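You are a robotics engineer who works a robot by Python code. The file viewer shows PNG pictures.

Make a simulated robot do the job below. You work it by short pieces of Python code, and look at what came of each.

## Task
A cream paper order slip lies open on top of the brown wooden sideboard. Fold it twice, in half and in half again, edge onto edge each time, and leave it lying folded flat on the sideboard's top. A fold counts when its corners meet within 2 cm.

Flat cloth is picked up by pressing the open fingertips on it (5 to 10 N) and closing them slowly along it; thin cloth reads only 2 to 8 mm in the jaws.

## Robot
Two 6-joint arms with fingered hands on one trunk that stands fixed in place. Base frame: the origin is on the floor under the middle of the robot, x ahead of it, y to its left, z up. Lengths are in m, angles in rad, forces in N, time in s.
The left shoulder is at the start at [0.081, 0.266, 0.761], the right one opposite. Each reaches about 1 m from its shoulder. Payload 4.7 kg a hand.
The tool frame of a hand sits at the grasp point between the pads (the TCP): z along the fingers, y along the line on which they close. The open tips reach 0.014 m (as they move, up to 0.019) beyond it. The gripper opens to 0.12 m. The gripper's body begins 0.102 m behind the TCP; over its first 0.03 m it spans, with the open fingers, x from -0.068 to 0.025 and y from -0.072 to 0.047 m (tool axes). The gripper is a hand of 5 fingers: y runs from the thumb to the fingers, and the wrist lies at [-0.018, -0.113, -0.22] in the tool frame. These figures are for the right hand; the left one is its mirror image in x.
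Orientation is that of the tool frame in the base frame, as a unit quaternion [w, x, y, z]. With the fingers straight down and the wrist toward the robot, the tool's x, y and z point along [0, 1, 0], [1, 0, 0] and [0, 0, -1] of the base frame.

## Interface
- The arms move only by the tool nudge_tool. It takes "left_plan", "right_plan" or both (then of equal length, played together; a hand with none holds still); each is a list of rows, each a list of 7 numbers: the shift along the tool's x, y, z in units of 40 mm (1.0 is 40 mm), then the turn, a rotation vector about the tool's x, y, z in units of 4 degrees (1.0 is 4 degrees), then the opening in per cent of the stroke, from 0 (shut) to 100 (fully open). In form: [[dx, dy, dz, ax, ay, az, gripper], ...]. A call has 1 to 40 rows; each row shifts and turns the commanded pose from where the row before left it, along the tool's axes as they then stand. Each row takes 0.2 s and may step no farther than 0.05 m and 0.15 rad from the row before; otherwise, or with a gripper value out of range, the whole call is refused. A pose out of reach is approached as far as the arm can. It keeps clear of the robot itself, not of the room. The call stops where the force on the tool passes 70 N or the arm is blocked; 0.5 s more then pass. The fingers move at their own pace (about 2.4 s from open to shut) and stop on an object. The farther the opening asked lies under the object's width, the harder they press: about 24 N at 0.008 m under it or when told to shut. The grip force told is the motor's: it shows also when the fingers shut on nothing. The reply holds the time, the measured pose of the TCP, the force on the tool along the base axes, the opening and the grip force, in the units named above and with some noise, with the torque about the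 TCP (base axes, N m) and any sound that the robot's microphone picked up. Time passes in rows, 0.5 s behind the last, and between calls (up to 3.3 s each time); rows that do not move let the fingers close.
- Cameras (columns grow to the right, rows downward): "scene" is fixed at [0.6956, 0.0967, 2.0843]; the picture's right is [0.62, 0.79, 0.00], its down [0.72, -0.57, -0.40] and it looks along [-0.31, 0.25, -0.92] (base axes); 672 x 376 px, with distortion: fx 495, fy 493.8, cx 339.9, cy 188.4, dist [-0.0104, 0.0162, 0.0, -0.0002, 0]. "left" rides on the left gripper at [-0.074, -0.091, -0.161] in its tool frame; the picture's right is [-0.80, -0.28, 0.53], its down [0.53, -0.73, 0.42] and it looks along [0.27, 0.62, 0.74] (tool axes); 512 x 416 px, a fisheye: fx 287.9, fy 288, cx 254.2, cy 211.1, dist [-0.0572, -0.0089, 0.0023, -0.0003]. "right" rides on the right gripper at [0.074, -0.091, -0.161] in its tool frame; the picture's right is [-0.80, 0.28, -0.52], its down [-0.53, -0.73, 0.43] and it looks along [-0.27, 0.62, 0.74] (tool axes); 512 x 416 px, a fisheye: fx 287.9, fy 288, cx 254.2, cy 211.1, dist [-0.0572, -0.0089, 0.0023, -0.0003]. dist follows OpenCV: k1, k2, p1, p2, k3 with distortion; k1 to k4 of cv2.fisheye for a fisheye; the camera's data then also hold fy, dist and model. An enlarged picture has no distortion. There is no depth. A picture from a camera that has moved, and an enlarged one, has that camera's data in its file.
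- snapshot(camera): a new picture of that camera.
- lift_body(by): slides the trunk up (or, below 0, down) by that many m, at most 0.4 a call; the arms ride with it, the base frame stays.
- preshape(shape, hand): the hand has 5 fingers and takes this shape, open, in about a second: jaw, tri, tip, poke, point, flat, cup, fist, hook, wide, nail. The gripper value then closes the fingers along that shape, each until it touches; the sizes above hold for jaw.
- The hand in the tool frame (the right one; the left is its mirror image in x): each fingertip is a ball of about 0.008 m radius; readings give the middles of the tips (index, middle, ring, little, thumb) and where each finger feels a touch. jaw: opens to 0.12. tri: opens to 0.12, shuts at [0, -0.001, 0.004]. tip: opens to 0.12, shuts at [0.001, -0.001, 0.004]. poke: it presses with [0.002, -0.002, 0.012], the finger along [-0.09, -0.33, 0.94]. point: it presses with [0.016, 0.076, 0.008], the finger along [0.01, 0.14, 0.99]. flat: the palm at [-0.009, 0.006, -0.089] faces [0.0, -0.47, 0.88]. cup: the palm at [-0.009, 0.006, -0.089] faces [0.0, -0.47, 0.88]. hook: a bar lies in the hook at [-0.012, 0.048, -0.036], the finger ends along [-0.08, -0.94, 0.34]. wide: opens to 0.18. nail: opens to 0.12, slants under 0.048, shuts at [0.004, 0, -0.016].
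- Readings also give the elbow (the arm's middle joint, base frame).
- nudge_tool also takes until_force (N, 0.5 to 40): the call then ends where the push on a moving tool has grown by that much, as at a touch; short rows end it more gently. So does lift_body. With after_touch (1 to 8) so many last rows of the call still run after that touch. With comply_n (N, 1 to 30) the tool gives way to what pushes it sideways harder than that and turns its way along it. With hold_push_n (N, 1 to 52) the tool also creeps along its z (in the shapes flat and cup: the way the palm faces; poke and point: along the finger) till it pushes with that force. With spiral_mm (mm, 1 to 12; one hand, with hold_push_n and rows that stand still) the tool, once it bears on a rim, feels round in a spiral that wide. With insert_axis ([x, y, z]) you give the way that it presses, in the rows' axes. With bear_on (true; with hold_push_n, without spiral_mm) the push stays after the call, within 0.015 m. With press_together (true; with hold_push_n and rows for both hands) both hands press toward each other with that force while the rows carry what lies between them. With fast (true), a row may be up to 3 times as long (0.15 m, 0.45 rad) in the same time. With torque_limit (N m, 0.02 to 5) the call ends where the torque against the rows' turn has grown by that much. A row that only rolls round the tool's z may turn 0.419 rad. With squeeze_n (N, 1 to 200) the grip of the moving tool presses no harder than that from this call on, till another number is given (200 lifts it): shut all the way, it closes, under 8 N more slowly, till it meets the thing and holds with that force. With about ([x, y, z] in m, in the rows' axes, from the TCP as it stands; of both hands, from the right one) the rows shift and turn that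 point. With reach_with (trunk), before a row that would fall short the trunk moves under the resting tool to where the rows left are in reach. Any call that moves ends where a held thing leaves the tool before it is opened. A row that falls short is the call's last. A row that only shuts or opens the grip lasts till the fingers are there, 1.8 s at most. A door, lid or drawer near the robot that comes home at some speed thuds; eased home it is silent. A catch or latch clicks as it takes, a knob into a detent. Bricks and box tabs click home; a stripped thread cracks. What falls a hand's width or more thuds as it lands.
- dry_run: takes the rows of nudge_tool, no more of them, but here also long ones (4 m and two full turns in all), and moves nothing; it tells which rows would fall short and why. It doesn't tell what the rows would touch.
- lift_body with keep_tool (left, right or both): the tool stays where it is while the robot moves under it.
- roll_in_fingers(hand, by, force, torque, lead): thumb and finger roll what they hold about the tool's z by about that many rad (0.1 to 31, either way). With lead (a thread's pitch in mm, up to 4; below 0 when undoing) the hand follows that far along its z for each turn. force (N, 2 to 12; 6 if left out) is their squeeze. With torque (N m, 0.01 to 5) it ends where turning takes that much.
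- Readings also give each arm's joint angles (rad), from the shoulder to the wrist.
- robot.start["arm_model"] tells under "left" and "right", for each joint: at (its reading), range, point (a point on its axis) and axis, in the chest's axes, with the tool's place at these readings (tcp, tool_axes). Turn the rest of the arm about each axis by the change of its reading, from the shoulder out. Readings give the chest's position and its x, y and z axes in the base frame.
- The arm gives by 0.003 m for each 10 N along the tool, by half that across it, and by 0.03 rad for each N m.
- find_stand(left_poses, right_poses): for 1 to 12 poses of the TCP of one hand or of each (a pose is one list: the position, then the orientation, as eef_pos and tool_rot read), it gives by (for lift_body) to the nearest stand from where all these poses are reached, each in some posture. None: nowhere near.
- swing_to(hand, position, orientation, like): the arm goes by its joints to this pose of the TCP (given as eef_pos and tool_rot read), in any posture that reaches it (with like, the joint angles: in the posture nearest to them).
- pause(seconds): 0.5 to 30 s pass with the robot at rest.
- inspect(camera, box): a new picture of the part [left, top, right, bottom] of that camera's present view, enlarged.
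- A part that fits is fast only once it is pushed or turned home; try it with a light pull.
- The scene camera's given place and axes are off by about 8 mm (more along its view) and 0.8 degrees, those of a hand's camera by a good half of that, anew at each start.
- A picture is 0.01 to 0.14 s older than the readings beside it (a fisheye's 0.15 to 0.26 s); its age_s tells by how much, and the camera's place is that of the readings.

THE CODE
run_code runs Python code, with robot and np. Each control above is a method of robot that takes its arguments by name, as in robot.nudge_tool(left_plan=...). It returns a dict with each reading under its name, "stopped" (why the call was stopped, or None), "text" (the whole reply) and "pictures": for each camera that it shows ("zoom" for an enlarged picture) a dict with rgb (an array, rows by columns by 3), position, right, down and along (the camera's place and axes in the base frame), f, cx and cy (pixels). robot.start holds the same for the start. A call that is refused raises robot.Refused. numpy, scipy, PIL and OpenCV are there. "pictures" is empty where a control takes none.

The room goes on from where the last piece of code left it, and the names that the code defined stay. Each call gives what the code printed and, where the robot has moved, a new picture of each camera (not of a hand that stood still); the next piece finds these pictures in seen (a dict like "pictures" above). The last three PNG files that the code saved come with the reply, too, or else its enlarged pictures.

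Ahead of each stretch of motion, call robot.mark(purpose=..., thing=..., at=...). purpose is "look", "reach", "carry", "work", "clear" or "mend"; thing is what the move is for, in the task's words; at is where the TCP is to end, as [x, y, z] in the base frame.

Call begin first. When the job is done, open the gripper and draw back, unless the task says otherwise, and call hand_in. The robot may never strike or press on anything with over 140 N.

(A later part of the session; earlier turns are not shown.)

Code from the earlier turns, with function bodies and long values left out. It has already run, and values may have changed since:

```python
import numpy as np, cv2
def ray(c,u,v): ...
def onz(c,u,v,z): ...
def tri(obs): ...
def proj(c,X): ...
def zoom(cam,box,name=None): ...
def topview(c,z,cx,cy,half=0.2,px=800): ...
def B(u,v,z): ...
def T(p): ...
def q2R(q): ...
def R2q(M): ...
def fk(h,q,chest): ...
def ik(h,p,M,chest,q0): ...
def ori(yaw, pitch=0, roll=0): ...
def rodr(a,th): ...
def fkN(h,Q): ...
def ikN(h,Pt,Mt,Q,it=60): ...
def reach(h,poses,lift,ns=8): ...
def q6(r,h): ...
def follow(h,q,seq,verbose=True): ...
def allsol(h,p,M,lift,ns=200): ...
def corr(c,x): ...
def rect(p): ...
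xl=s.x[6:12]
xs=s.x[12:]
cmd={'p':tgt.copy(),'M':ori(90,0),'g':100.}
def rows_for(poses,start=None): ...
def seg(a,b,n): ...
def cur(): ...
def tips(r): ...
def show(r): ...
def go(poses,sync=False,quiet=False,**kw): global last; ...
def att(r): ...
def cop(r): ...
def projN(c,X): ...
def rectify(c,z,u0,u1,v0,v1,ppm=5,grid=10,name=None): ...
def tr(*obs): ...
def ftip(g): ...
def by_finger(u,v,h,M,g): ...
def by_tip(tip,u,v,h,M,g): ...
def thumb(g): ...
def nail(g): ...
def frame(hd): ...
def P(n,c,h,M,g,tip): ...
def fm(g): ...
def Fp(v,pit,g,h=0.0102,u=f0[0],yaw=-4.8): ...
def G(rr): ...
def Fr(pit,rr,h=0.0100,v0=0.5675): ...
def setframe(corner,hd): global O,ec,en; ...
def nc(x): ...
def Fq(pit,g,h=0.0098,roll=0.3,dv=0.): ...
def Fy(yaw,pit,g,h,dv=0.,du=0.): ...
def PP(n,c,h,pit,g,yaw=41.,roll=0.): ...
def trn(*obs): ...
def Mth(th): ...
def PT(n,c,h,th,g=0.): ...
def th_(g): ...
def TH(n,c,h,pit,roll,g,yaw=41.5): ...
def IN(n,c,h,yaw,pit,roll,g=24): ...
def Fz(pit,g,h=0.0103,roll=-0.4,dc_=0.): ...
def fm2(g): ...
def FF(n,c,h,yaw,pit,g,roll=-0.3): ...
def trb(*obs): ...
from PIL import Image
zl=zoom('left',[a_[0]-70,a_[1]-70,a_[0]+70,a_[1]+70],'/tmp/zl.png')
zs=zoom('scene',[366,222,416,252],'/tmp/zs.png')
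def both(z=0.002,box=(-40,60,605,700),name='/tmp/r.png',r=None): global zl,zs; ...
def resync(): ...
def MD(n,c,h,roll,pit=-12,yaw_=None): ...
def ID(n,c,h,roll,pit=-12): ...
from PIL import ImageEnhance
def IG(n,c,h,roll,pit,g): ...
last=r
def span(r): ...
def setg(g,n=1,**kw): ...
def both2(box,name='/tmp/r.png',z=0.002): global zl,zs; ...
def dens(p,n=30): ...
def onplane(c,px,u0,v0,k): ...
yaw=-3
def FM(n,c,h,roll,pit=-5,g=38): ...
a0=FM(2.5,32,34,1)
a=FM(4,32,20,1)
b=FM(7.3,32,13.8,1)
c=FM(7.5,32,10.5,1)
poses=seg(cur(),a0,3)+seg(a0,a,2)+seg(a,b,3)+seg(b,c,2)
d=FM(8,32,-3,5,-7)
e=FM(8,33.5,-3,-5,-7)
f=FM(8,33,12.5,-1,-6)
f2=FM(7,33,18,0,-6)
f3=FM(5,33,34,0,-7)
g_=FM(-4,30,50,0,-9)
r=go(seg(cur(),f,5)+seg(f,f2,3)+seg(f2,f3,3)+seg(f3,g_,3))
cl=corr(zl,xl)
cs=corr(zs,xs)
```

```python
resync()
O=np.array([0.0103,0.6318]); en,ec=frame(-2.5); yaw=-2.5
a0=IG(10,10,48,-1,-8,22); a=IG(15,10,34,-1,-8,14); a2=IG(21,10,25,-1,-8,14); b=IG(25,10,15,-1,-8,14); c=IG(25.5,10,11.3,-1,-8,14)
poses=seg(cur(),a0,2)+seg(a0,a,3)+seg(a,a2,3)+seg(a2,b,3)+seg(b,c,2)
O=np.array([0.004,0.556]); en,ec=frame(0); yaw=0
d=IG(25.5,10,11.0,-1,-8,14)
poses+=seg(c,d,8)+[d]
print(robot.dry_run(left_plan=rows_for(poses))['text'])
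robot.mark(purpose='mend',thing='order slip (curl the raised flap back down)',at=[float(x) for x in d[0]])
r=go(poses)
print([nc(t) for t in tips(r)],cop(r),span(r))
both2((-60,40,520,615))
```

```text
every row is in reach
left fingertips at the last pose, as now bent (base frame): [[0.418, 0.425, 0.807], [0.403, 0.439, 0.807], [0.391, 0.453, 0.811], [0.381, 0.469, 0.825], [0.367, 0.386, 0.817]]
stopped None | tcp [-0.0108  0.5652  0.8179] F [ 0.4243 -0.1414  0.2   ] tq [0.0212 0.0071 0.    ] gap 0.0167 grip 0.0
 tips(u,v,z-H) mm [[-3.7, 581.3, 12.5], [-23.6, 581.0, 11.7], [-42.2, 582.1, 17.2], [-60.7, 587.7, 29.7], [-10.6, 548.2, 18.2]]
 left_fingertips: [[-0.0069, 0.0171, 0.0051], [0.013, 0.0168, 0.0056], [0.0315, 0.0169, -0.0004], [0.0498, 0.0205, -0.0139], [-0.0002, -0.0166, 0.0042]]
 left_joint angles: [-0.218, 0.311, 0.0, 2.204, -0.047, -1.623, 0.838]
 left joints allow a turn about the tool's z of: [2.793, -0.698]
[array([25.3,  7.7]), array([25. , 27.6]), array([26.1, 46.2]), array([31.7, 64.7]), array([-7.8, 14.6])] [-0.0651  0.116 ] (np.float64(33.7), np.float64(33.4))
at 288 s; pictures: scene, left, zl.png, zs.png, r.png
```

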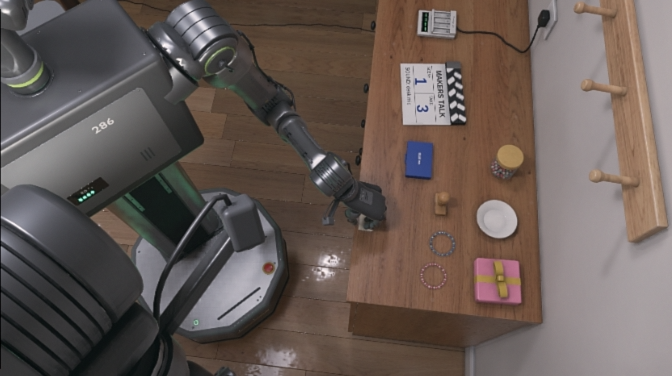

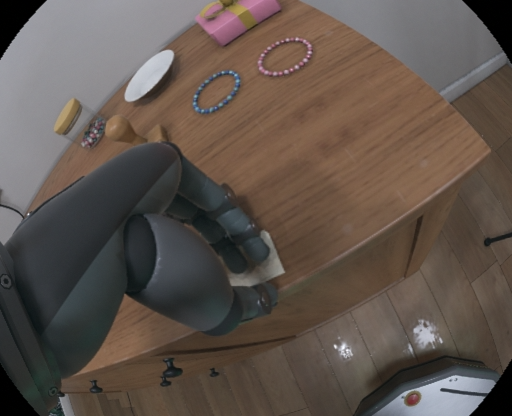

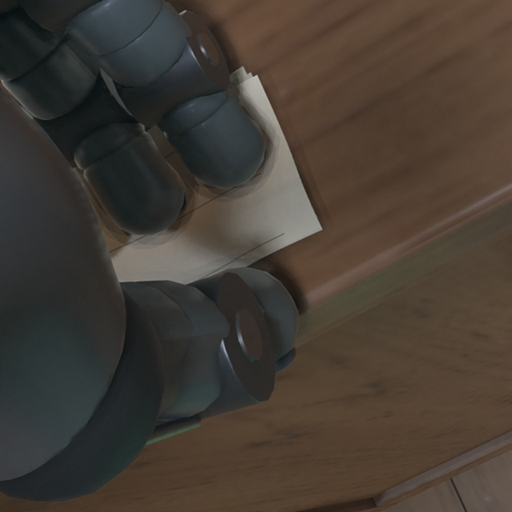

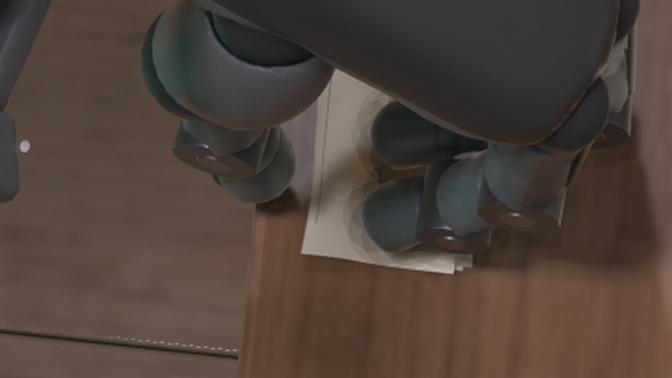

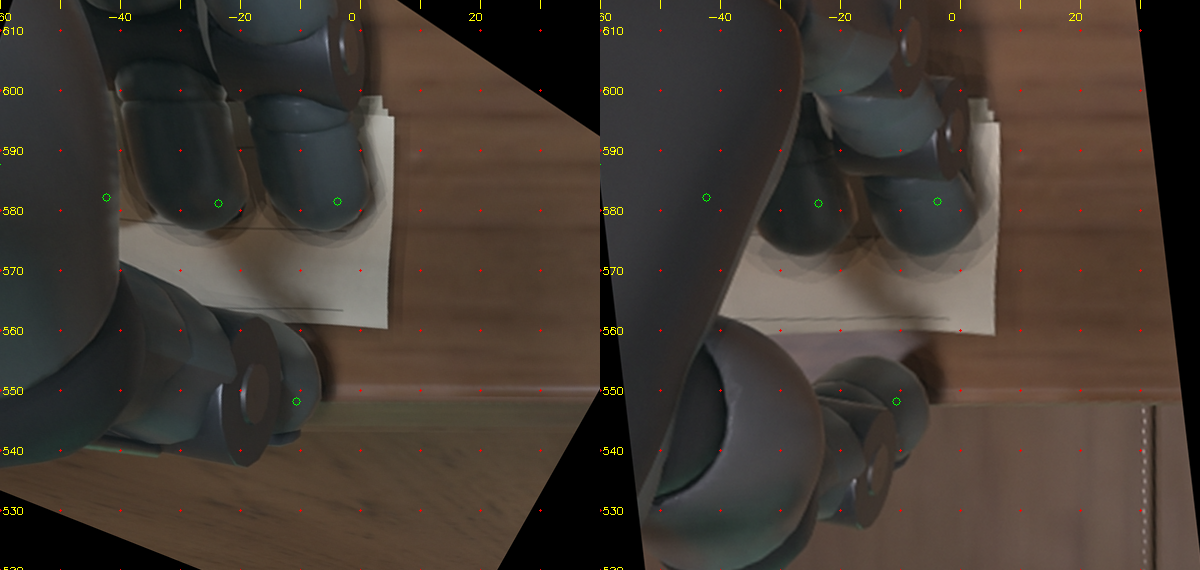

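```python
O=np.array([0.005,0.5493]); en,ec=frame(0.7); yaw=0
a=IG(21.9,11,11.0,-1,-8,8); b=IG(20.2,11,11.0,-1,4,8); c=IG(18.6,11,11.0,-1,14,8)
poses=seg(cur(),a,4)+[a]
robot.mark(purpose='mend',thing='order slip (curl the raised flap back down)',at=[float(x) for x in c[0]])
r=go(poses)
print([nc(t) for t in tips(r)],span(r))
both2((-60,40,520,615),name='/tmp/r0.png')
r=go(seg(cur(),b,4)+seg(b,c,4)+[c]*2,squeeze_n=1)
print([nc(t) for t in tips(r)],cop(r),span(r))
both2((-60,40,520,615))
```

```text
stopped None | tcp [-0.0117  0.5579  0.8168] F [-0.0707  1.0607  1.5   ] tq [ 0.0141 -0.0141  0.01  ] gap 0.0115 grip 0.1
 tips(u,v,z-H) mm [[-4.6, 568.8, 13.4], [-25.0, 571.3, 12.4], [-44.1, 571.0, 16.3], [-61.4, 575.9, 29.8], [-12.2, 544.0, 17.8]]
 left_fingertips: [[-0.007, 0.0116, 0.0039], [0.0134, 0.0141, 0.0042], [0.0324, 0.0132, 0.0001], [0.0495, 0.0161, -0.0143], [0.0005, -0.0136, 0.0029]]
 left_joint angles: [-0.232, 0.291, 0.0, 2.215, -0.063, -1.62, 0.827]
 left joints allow a turn about the tool's z of: [2.793, -0.698]
[array([19.4,  9.9]), array([21.6, 30.3]), array([21.1, 49.3]), array([25.8, 66.7]), array([-5.5, 17.2])] (np.float64(25.2), np.float64(27.7))
stopped None | tcp [-0.0123  0.5551  0.8127] F [1.1314 0.1414 1.6   ] tq [ 0.0071  0.0071 -0.02  ] gap 0.0097 grip 0.1
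 tips(u,v,z-H) mm [[-5.0, 569.6, 13.5], [-25.6, 569.6, 12.9], [-45.3, 569.0, 18.0], [-61.9, 567.9, 31.7], [-12.9, 542.6, 8.7]]
 left_mean force: [0.16, -0.14, 0.65]
 left_fingertips: [[-0.0071, 0.0139, 0.0047], [0.0135, 0.0136, 0.005], [0.0331, 0.0141, -0.0004], [0.0495, 0.0161, -0.0143], [0.0005, -0.0136, 0.0029]]
 left_touch: [-, -, -, -, [-0.0002, -0.0095, 0.0105]]
 left_joint angles: [-0.41, 0.012, 0.0, 2.201, -0.522, -1.105, 0.745]
 left joints allow a turn about the tool's z of: [2.967, -1.222]
[array([20.2, 10.3]), array([19.9, 30.9]), array([19.1, 50.5]), array([17.7, 67.1]), array([-7. , 17.8])] [-0.0154  0.0106] (np.float64(27.5), np.float64(27.2))
at 293 s; pictures: scene, left, zl.png, zs.png, r.png
```

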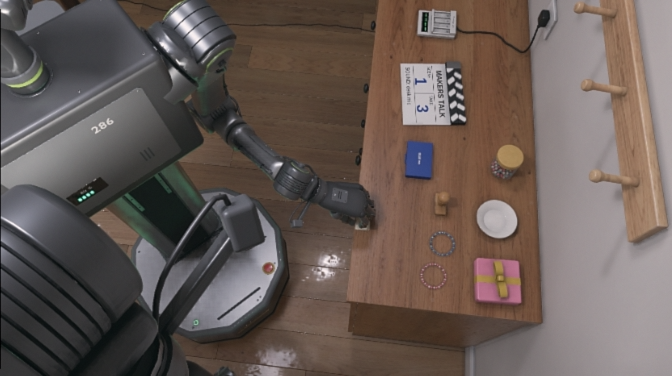

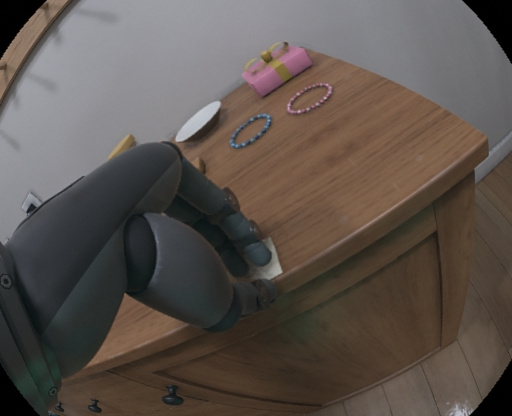

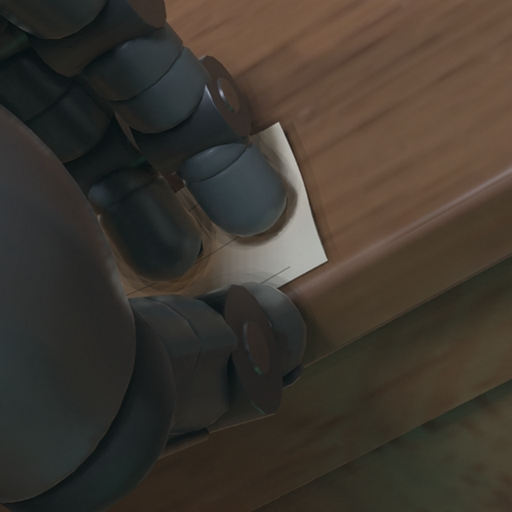

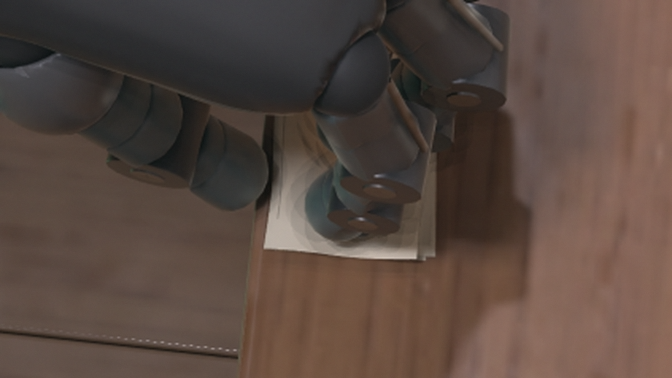

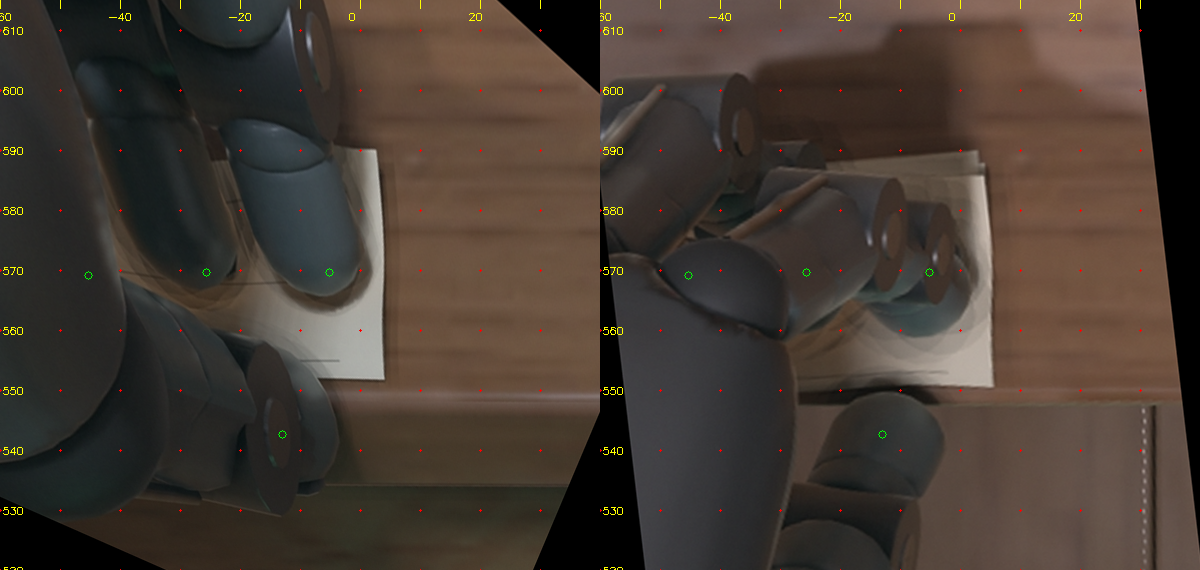

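```python
r=setg(5.5,3,squeeze_n=2.5)
print(r['t'],span(r),r['left_finger_gap'],r['left_grasp_force'],r['left_ft_force'],r.get('left_touch'))
r=setg(5.5,1,squeeze_n=1)
print(r['t'],span(r),r['left_finger_gap'],r['left_grasp_force'],r['left_ft_force'],r.get('left_touch'))
both2((-60,40,520,615))
```

```text
293.8 (np.float64(23.9), np.float64(24.8)) 0.0103 2.9 [-0.3, -0.3, 4.0] [None, None, None, None, [0.0, -0.0092, 0.0103]]
294.6 (np.float64(22.5), np.float64(23.6)) 0.0067 0.0 [-0.4, -1.0, 4.0] [None, None, None, None, [-0.0008, -0.0091, 0.0112]]
at 295 s; pictures: scene, left, zl.png, zs.png, r.png
```

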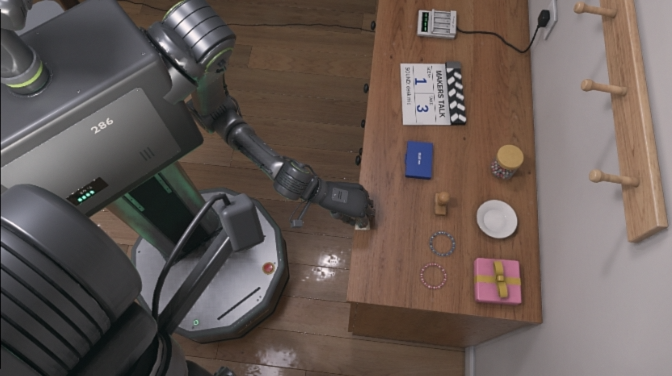

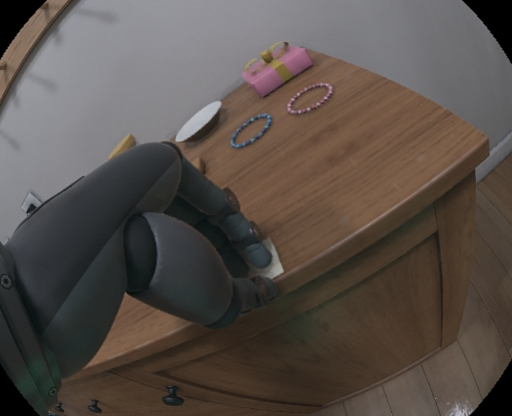

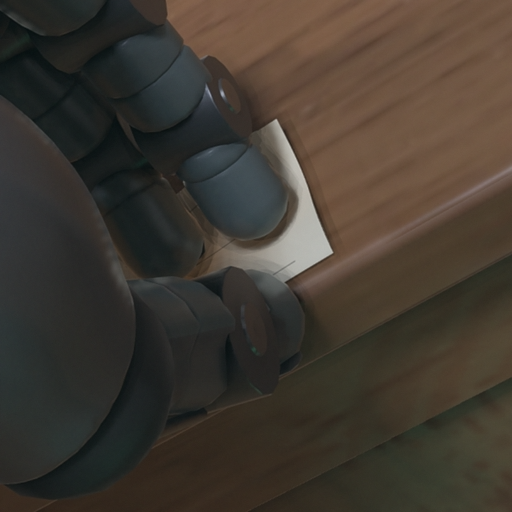

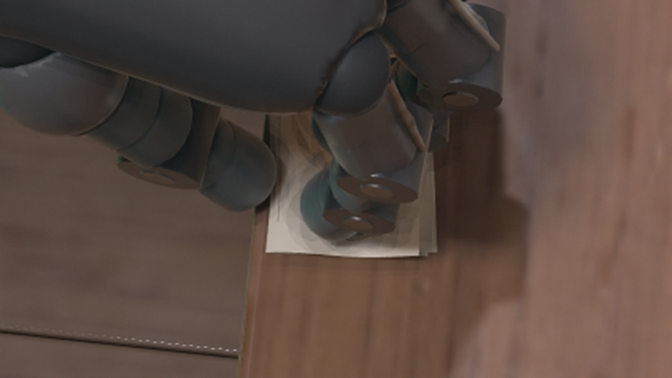

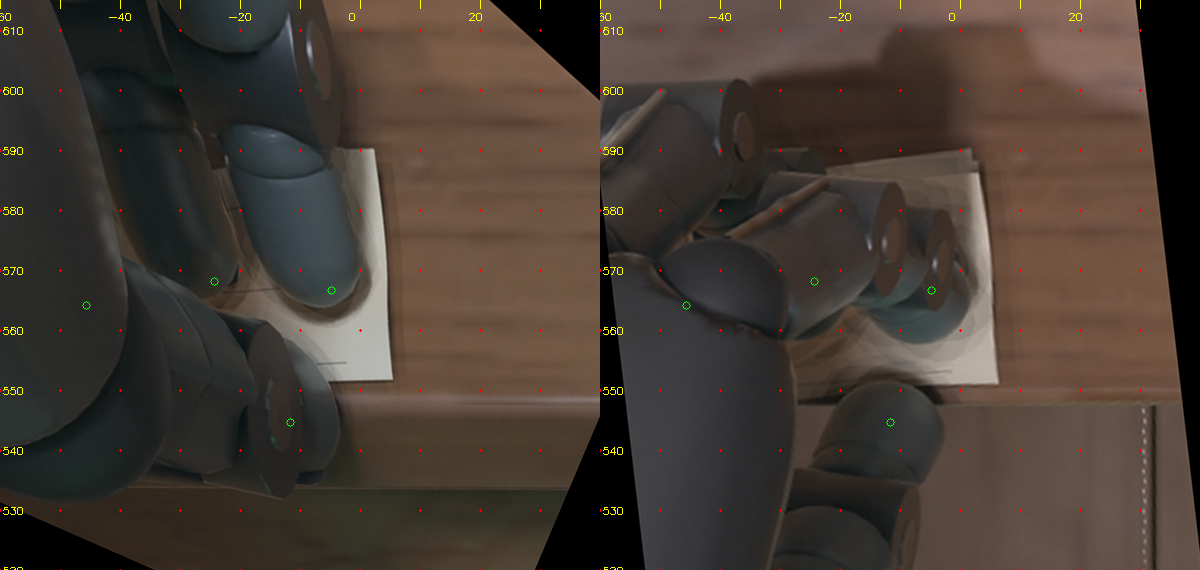

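```python
za=zoom('left',[235,240,295,300],None); zb=zoom('scene',[351,216,373,233],None)
Image.fromarray(np.array(ImageEnhance.Brightness(Image.fromarray(za['rgb']).resize((900,900),Image.BICUBIC)).enhance(1.5))).save('/tmp/a.png')
Image.fromarray(np.array(ImageEnhance.Brightness(Image.fromarray(zb['rgb'])).enhance(1.5))).save('/tmp/b.png')
print(tips(last)*1000-[0,0,798])
```

```text
[[ -4.8197 566.5208  12.972 ]
 [-24.194  568.0245  12.2063]
 [-45.5054 564.1314  16.7899]
 [-62.2167 562.3087  31.3139]
 [-11.6405 544.5522   8.3563]]
at 295 s; pictures: a.png, b.png
```

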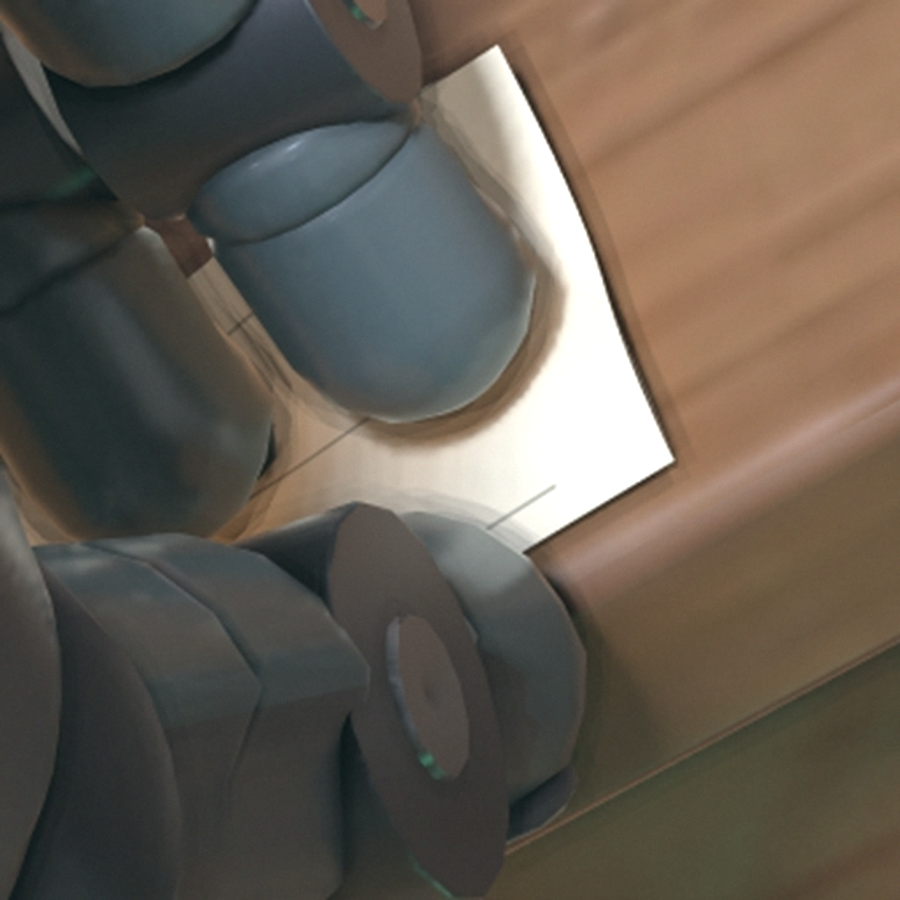

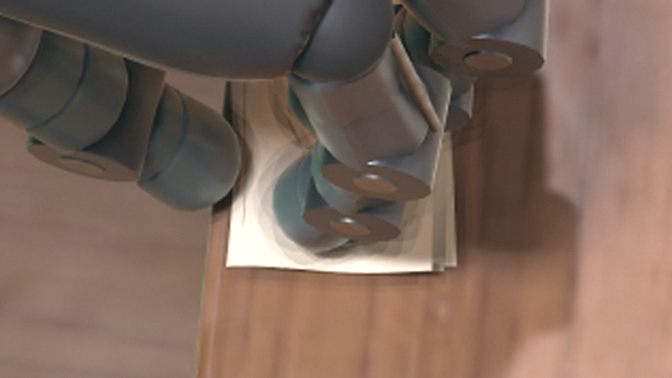

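View /tmp/r0.png

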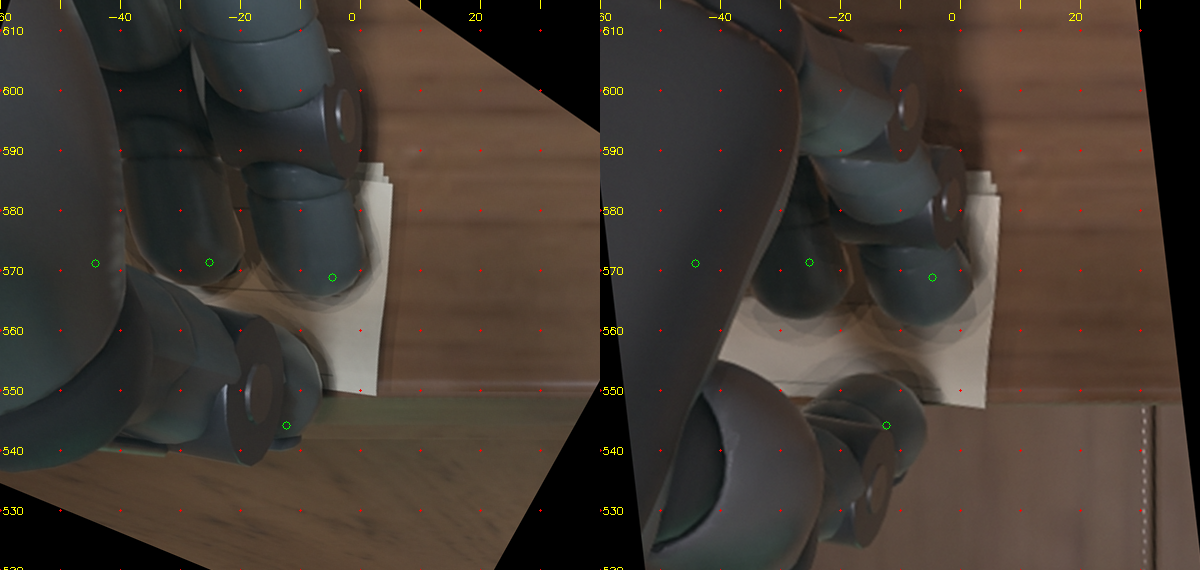

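```python
a=IG(18.6,11,20,-1,14,9); b=IG(19,11,32,0,14,14); c=IG(21,11,42,0,14,14)
robot.mark(purpose='mend',thing='order slip (curl the raised flap back down)',at=[float(x) for x in c[0]])
r=go(seg(cur(),a,3)+seg(a,b,3)+seg(b,c,2),squeeze_n=200)
print([nc(t) for t in tips(r)],span(r))
both2((-60,40,520,615))
```

```text
stopped None | tcp [-0.012   0.553   0.8419] F [-0.4243  0.5657 -0.5   ] tq [ 0.0071 -0.0354  0.    ] gap 0.0165 grip 0.1
 tips(u,v,z-H) mm [[-4.9, 570.3, 43.3], [-25.0, 570.9, 42.7], [-44.5, 570.6, 48.5], [-61.9, 569.4, 62.5], [-12.4, 536.2, 35.8]]
 left_fingertips: [[-0.007, 0.0168, 0.0047], [0.0131, 0.0171, 0.0054], [0.0326, 0.018, -0.0004], [0.05, 0.02, -0.0143], [0.0003, -0.0182, 0.0039]]
 left_joint angles: [-0.391, 0.009, 0.0, 2.281, -0.517, -1.204, 0.688]
 left joints allow a turn about the tool's z of: [2.967, -1.222]
[array([20.9, 10.2]), array([21.3, 30.3]), array([20.7, 49.8]), array([19.3, 67.2]), array([-13.3,  17.3])] (np.float64(35.0), np.float64(35.3))
at 297 s; pictures: scene, left, zl.png, zs.png, r.png
```

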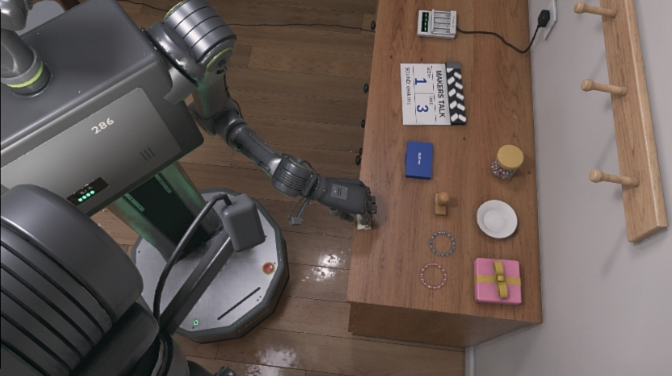

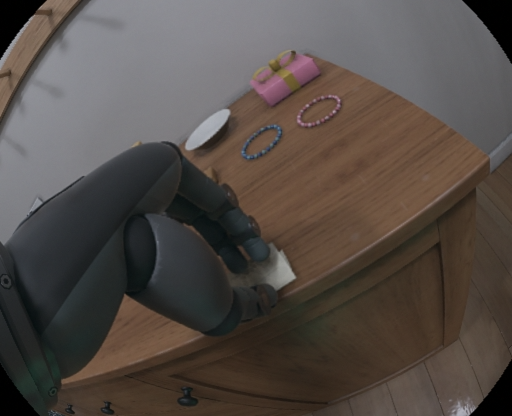

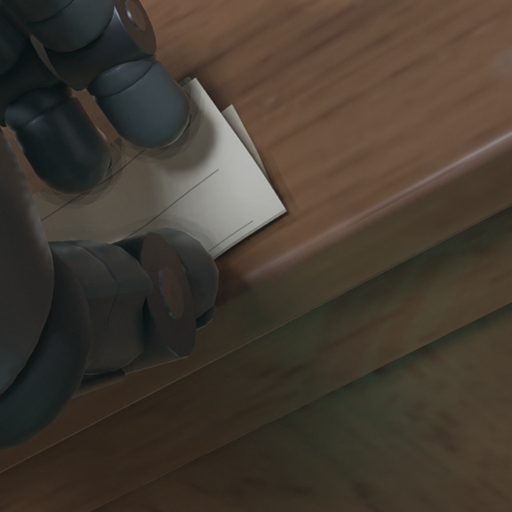

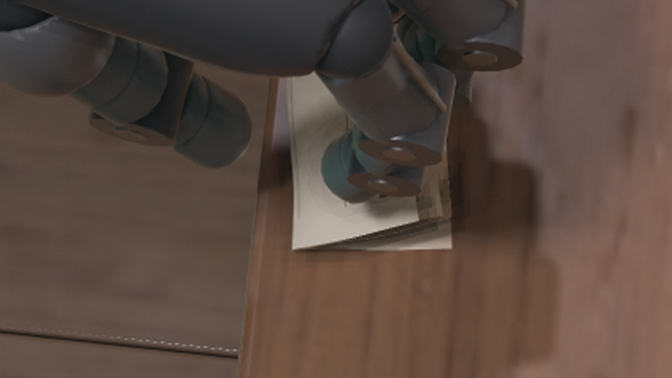

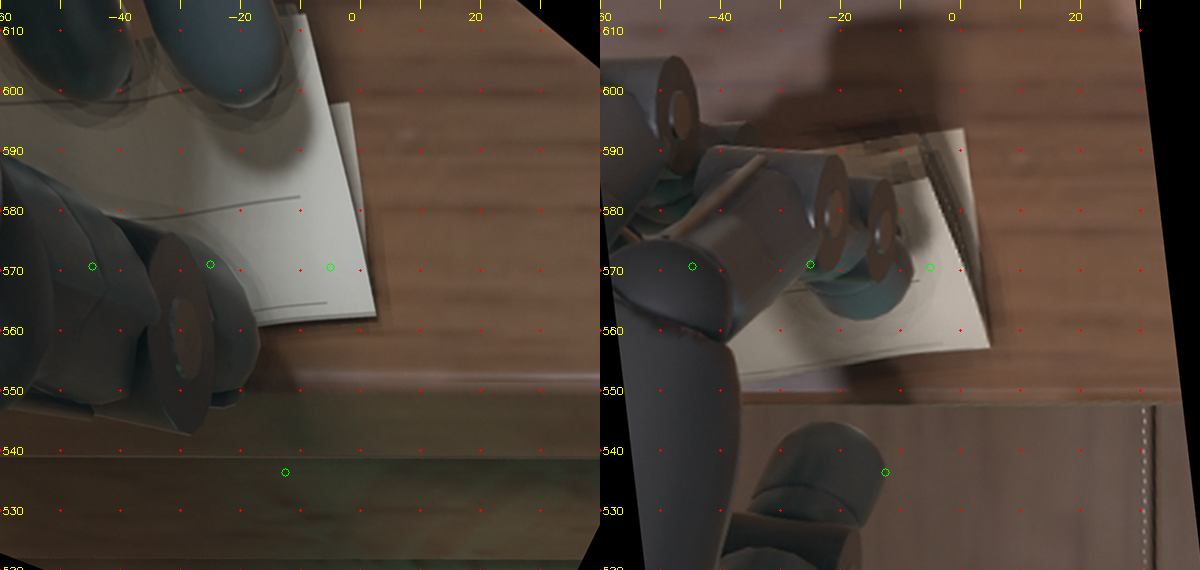

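```python
a=IG(24.5,11,33,0,14,14); b=IG(25,11,15,0,14,14); c=IG(25,11,10.0,0,14,14)
r=go(seg(cur(),a,2)+seg(a,b,5)+seg(b,c,3)+[c]*3,squeeze_n=1)
print([nc(t) for t in tips(r)],cop(r),span(r))
both2((-60,40,520,615))
```

```text
stopped None | tcp [-0.0119  0.5566  0.8111] F [-1.4142  0.1414  4.3   ] tq [ 0.0636  0.0071 -0.01  ] gap 0.0171 grip 0.2
 tips(u,v,z-H) mm [[-4.8, 574.0, 12.5], [-24.3, 574.0, 13.2], [-44.4, 574.2, 17.8], [-61.8, 573.0, 31.7], [-12.3, 539.9, 5.0]]
 left_mean force: [-1.02, 0.25, 3.88]
 left_fingertips: [[-0.007, 0.0168, 0.0047], [0.0125, 0.0168, 0.004], [0.0326, 0.018, -0.0004], [0.05, 0.02, -0.0143], [0.0003, -0.0182, 0.0039]]
 left_touch: [-, -, -, -, [-0.0002, -0.0109, 0.0074]]
 left_joint angles: [-0.398, 0.009, 0.0, 2.19, -0.538, -1.117, 0.742]
 left joints allow a turn about the tool's z of: [2.967, -1.222]
[array([24.6, 10.1]), array([24.3, 29.6]), array([24.3, 49.7]), array([22.9, 67.1]), array([-9.6, 17.2])] [0.0014 0.0184] (np.float64(35.0), np.float64(35.0))
at 300 s; pictures: scene, left, zl.png, zs.png, r.png
```

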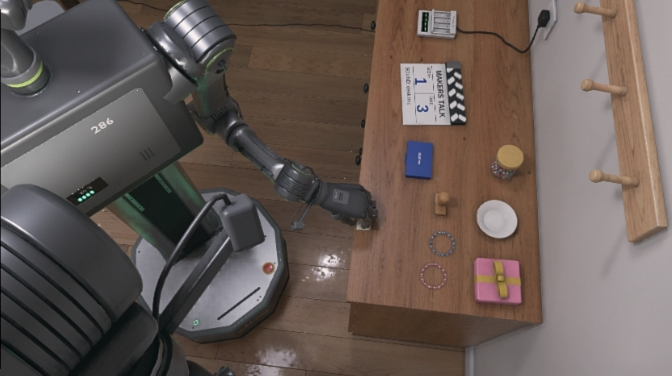

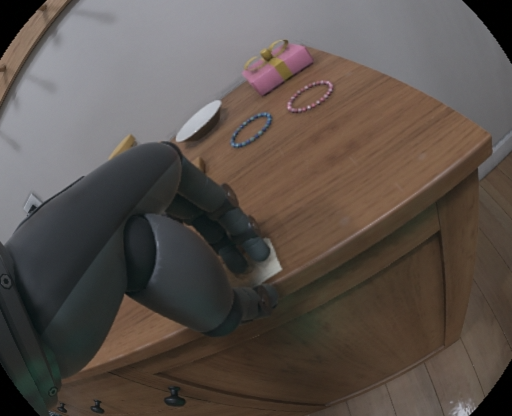

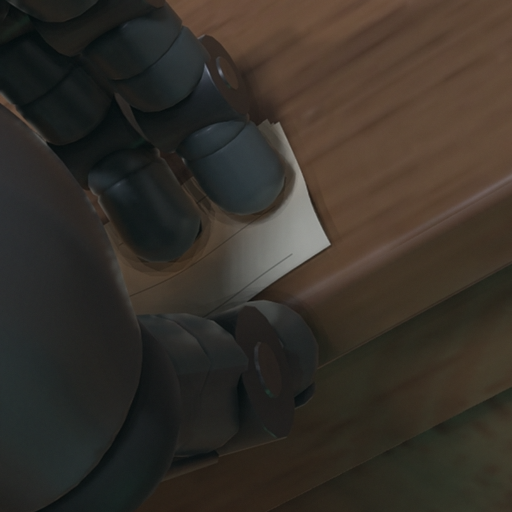

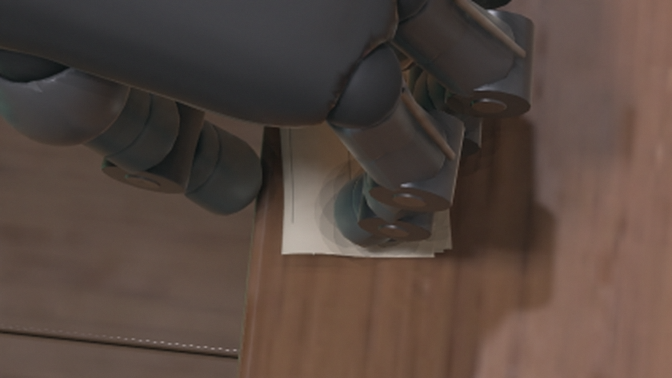

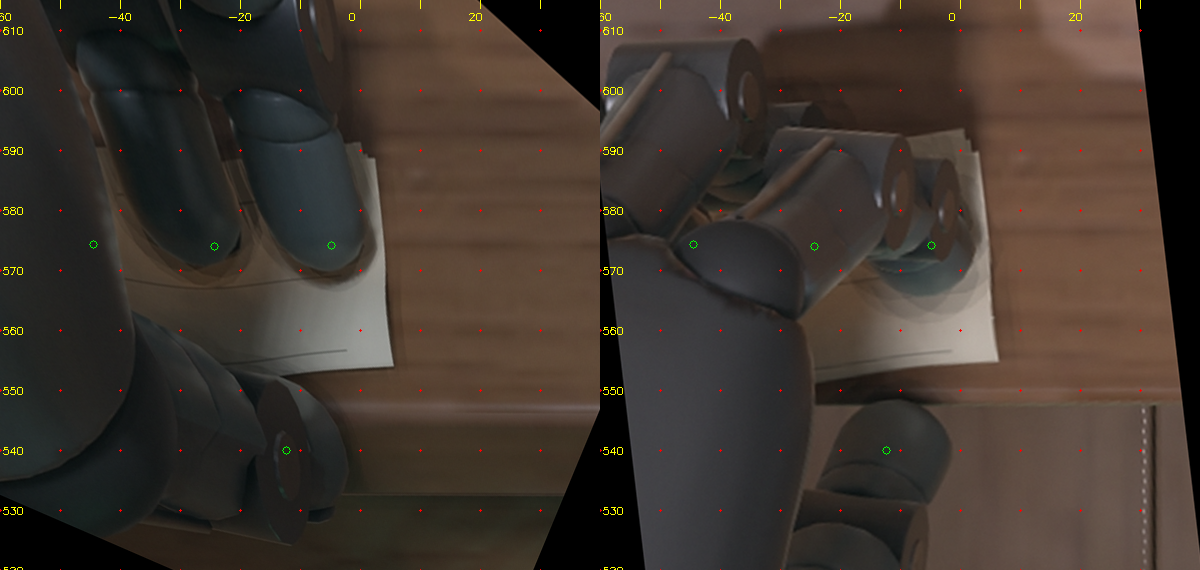

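```python
d=IG(19,11,10.1,0.5,11,8.6)
r=go(seg(cur(),d,5)+[d],squeeze_n=4)
print([nc(t) for t in tips(r)],cop(r),span(r))
r=setg(8.6,1,squeeze_n=1)
print(r['t'],span(r),r['left_finger_gap'],r['left_grasp_force'],r['left_ft_force'],r.get('left_touch'))
both2((-60,40,520,615))
```

```text
stopped None | tcp [-0.0128  0.5535  0.8116] F [0.2828 1.2728 4.9   ] tq [ 0.0566  0.0283 -0.04  ] gap 0.0134 grip 4.0
 tips(u,v,z-H) mm [[-6.3, 566.3, 11.2], [-25.0, 570.6, 12.0], [-45.8, 563.0, 15.5], [-62.2, 563.4, 30.6], [-13.1, 542.3, 9.1]]
 left_fingertips: [[-0.0064, 0.0122, 0.0048], [0.0123, 0.0164, 0.0049], [0.0331, 0.0094, 0.0001], [0.0496, 0.0126, -0.0146], [0.0002, -0.0118, 0.0023]]
 left_touch: [-, -, -, -, [0.0, -0.0084, 0.0104]]
 left_joint angles: [-0.382, 0.03, 0.0, 2.208, -0.489, -1.19, 0.721]
 left joints allow a turn about the tool's z of: [2.967, -1.222]
[array([16.9, 11.5]), array([20.9, 30.2]), array([13.1, 51. ]), array([13.3, 67.4]), array([-7.2, 18. ])] [-0.0066  0.0079] (np.float64(24.0), np.float64(28.2))
302.0 (np.float64(24.3), np.float64(26.9)) 0.0103 1.0 [0.8, -0.7, 5.4] [None, None, None, None, [0.0001, -0.0093, 0.0111]]
at 302 s; pictures: scene, left, zl.png, zs.png, r.png
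```

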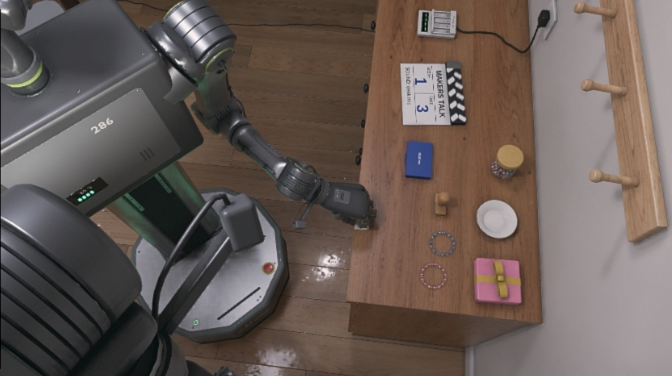

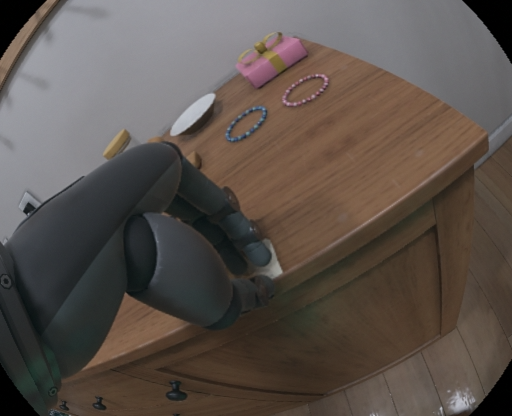

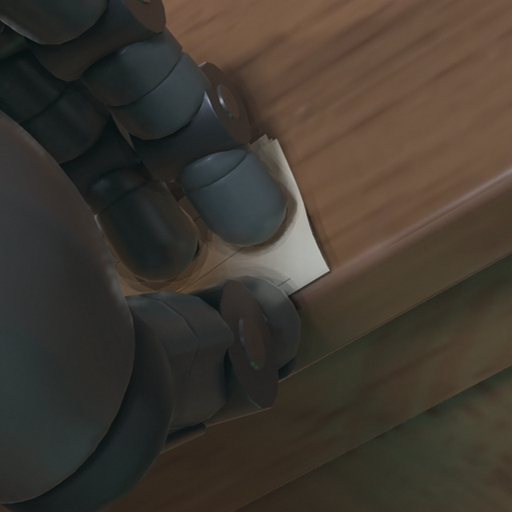

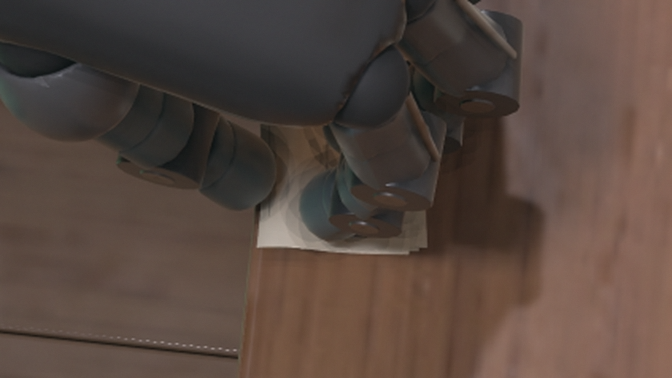

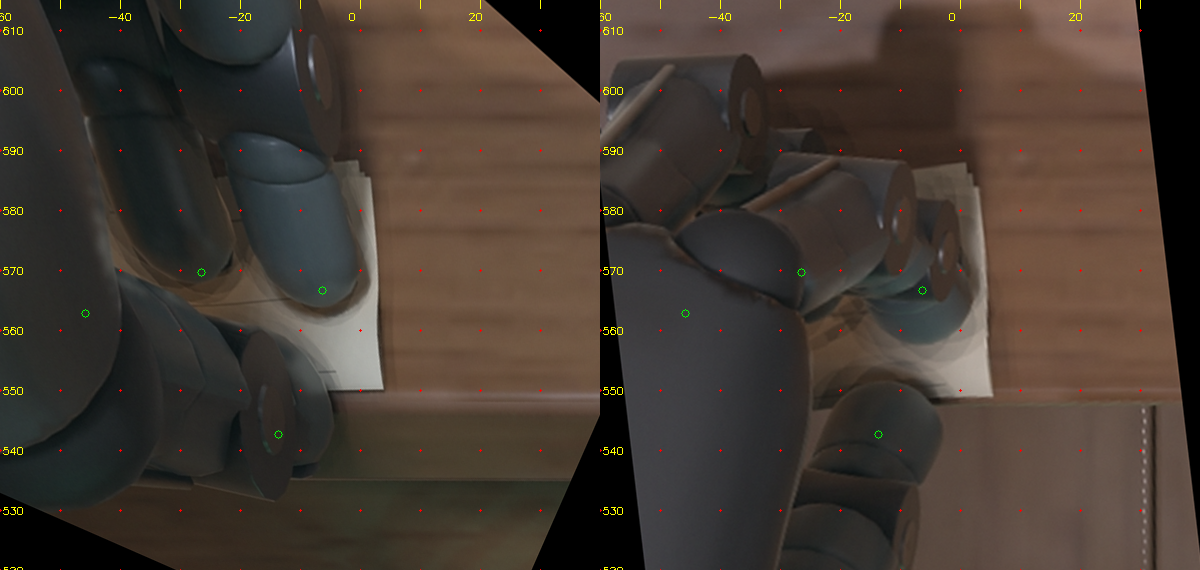

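```python
p,M,_=cur()
e=IG(19-1.9-1.5,11,9.3,2.5,10,5.5)
r=go(seg(cur(),(e[0],e[1],8.6),1)+[e]*3,squeeze_n=2.5)
print([nc(t) for t in tips(r)],cop(r),span(r))
r=setg(5.5,1,squeeze_n=1)
print(r['t'],span(r),r['left_finger_gap'],r['left_grasp_force'],r['left_ft_force'],r.get('left_touch'))
both2((-60,40,520,615))
```

```text
stopped stopped in row 2 (left hand): the held thing left the tool; the commanded pose is now the measured one | tcp [-0.0111  0.5533  0.813 ] F [-0.5657  0.4243  2.3   ] tq [ 0.0212  0.0354 -0.01  ] gap 0.008 grip 2.1
 tips(u,v,z-H) mm [[-3.7, 564.9, 13.1], [-24.4, 567.0, 12.6], [-44.1, 562.8, 16.5], [-62.7, 561.9, 32.5], [-9.6, 543.0, 10.3]]
 left_fingertips: [[-0.0075, 0.0111, 0.0037], [0.0132, 0.013, 0.0052], [0.033, 0.0095, 0.0012], [0.0521, 0.0113, -0.0142], [-0.0016, -0.011, 0.0028]]
 left_joint angles: [-0.367, 0.021, 0.0, 2.213, -0.503, -1.232, 0.7]
 left joints allow a turn about the tool's z of: [2.967, -1.222]
 stopped in row 2 (left hand): the held thing left the tool; the commanded pose is now the measured one
[array([15.5,  8.9]), array([17.3, 29.6]), array([12.9, 49.2]), array([11.8, 67.9]), array([-6.5, 14.6])] [-0.0119  0.0066] (np.float64(22.1), np.float64(24.0))
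303.7 (np.float64(21.5), np.float64(23.8)) 0.0078 0.7 [0.0, 0.8, 1.4] None
at 304 s; pictures: scene, zl.png, zs.png, r.png
```

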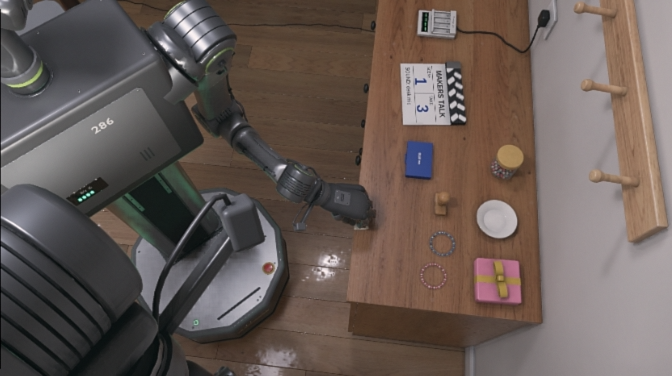

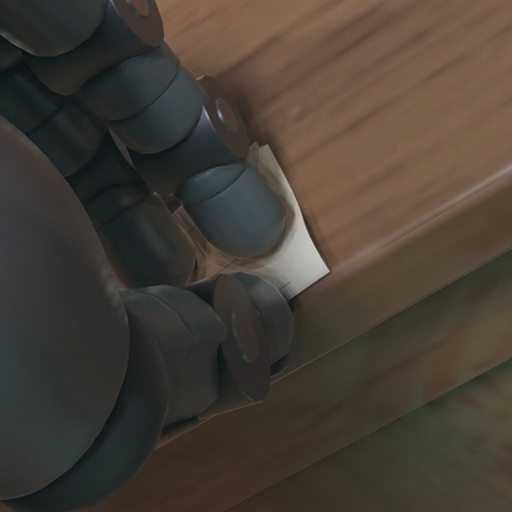

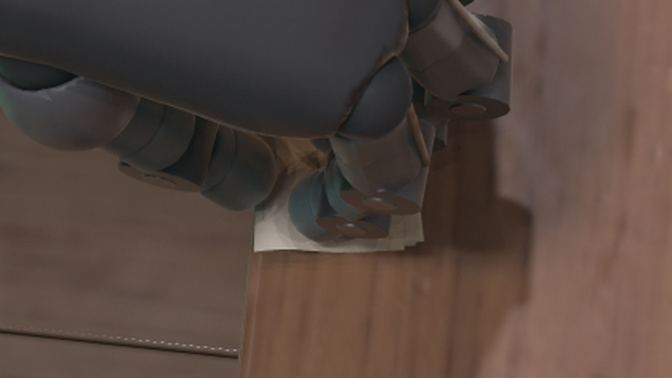

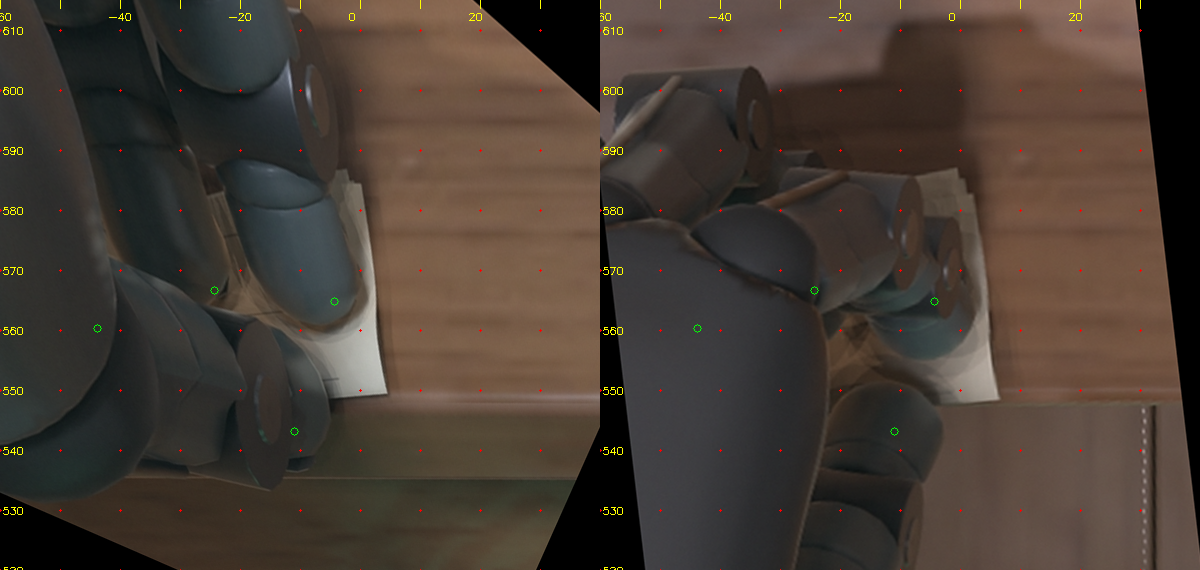

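```python
def resync2():
    cmd['p']=np.array(last['left_eef_pos']); cmd['M']=q2R(last['left_tool_rot'])
# after the stop the commanded pose is the measured one
resync2(); cmd['g']=5.5
def TG(u,v,h,pit,g,roll=1.5,yw=-2): return by_tip(np.array([0,-(0.0006*g+0.0095),0.0033]),u/1000,v/1000,h/1000,ori(yw,pit,roll),float(g))
a=TG(-11,542.3,8,16,5.5); b=TG(-11,543.2,8,13,12); c=TG(-11,543.2,6,5,12)
r=go(seg(cur(),a,2)+seg(a,b,3)+[b],squeeze_n=1)
print([nc(t) for t in tips(r)],cop(r),span(r))
if r['stopped'] is None:
    r=go(seg(cur(),c,4)+[c]*2)
    print([nc(t) for t in tips(r)],cop(r),span(r))
both2((-60,40,520,615))
```

```text
stopped None | tcp [-0.0115  0.5576  0.8121] F [ 0.3536 -1.2021  0.2   ] tq [-0.0354 -0.0212  0.02  ] gap 0.0147 grip 0.1
 tips(u,v,z-H) mm [[-5.0, 573.6, 12.4], [-25.2, 572.1, 13.5], [-45.3, 572.0, 19.0], [-61.1, 570.3, 33.0], [-11.6, 541.7, 6.1]]
 left_fingertips: [[-0.0072, 0.015, 0.0051], [0.013, 0.0145, 0.0044], [0.0333, 0.0163, -0.0003], [0.0495, 0.0184, -0.0137], [0.0005, -0.0173, 0.0042]]
 left_touch: [-, -, -, -, [-0.0001, -0.0122, 0.0104]]
 left_joint angles: [-0.375, -0.014, 0.0, 2.189, -0.588, -1.175, 0.747]
 left joints allow a turn about the tool's z of: [2.967, -1.222]
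[array([24.2, 10.3]), array([22.5, 30.4]), array([22.1, 50.6]), array([20.2, 66.3]), array([-7.9, 16.5])] [ 0.0813 -0.0926] (np.float64(32.3), np.float64(31.8))
stopped None | tcp [-0.0115  0.5586  0.8125] F [-0.2121 -1.0607  9.7   ] tq [0.198 0.    0.01 ] gap 0.015 grip 0.1
 tips(u,v,z-H) mm [[-4.9, 574.3, 10.8], [-24.0, 574.1, 11.7], [-45.3, 573.6, 17.2], [-61.1, 573.8, 31.2], [-10.9, 542.8, 9.1]]
 left_mean force: [-1.08, 0.02, 11.48]
 left_fingertips: [[-0.0072, 0.015, 0.0051], [0.0119, 0.0155, 0.0047], [0.0333, 0.0163, -0.0003], [0.0495, 0.0184, -0.0137], [-0.0001, -0.0163, 0.0038]]
 left_joint angles: [-0.312, 0.082, 0.0, 2.21, -0.433, -1.37, 0.738]
 left joints allow a turn about the tool's z of: [2.967, -1.047]
[array([24.9, 10.2]), array([24.4, 29.3]), array([23.7, 50.6]), array([23.7, 66.4]), array([-6.7, 15.8])] [0.0009 0.0182] (np.float64(31.3), np.float64(31.8))
at 307 s; pictures: scene, left, zl.png, zs.png, r.png
```

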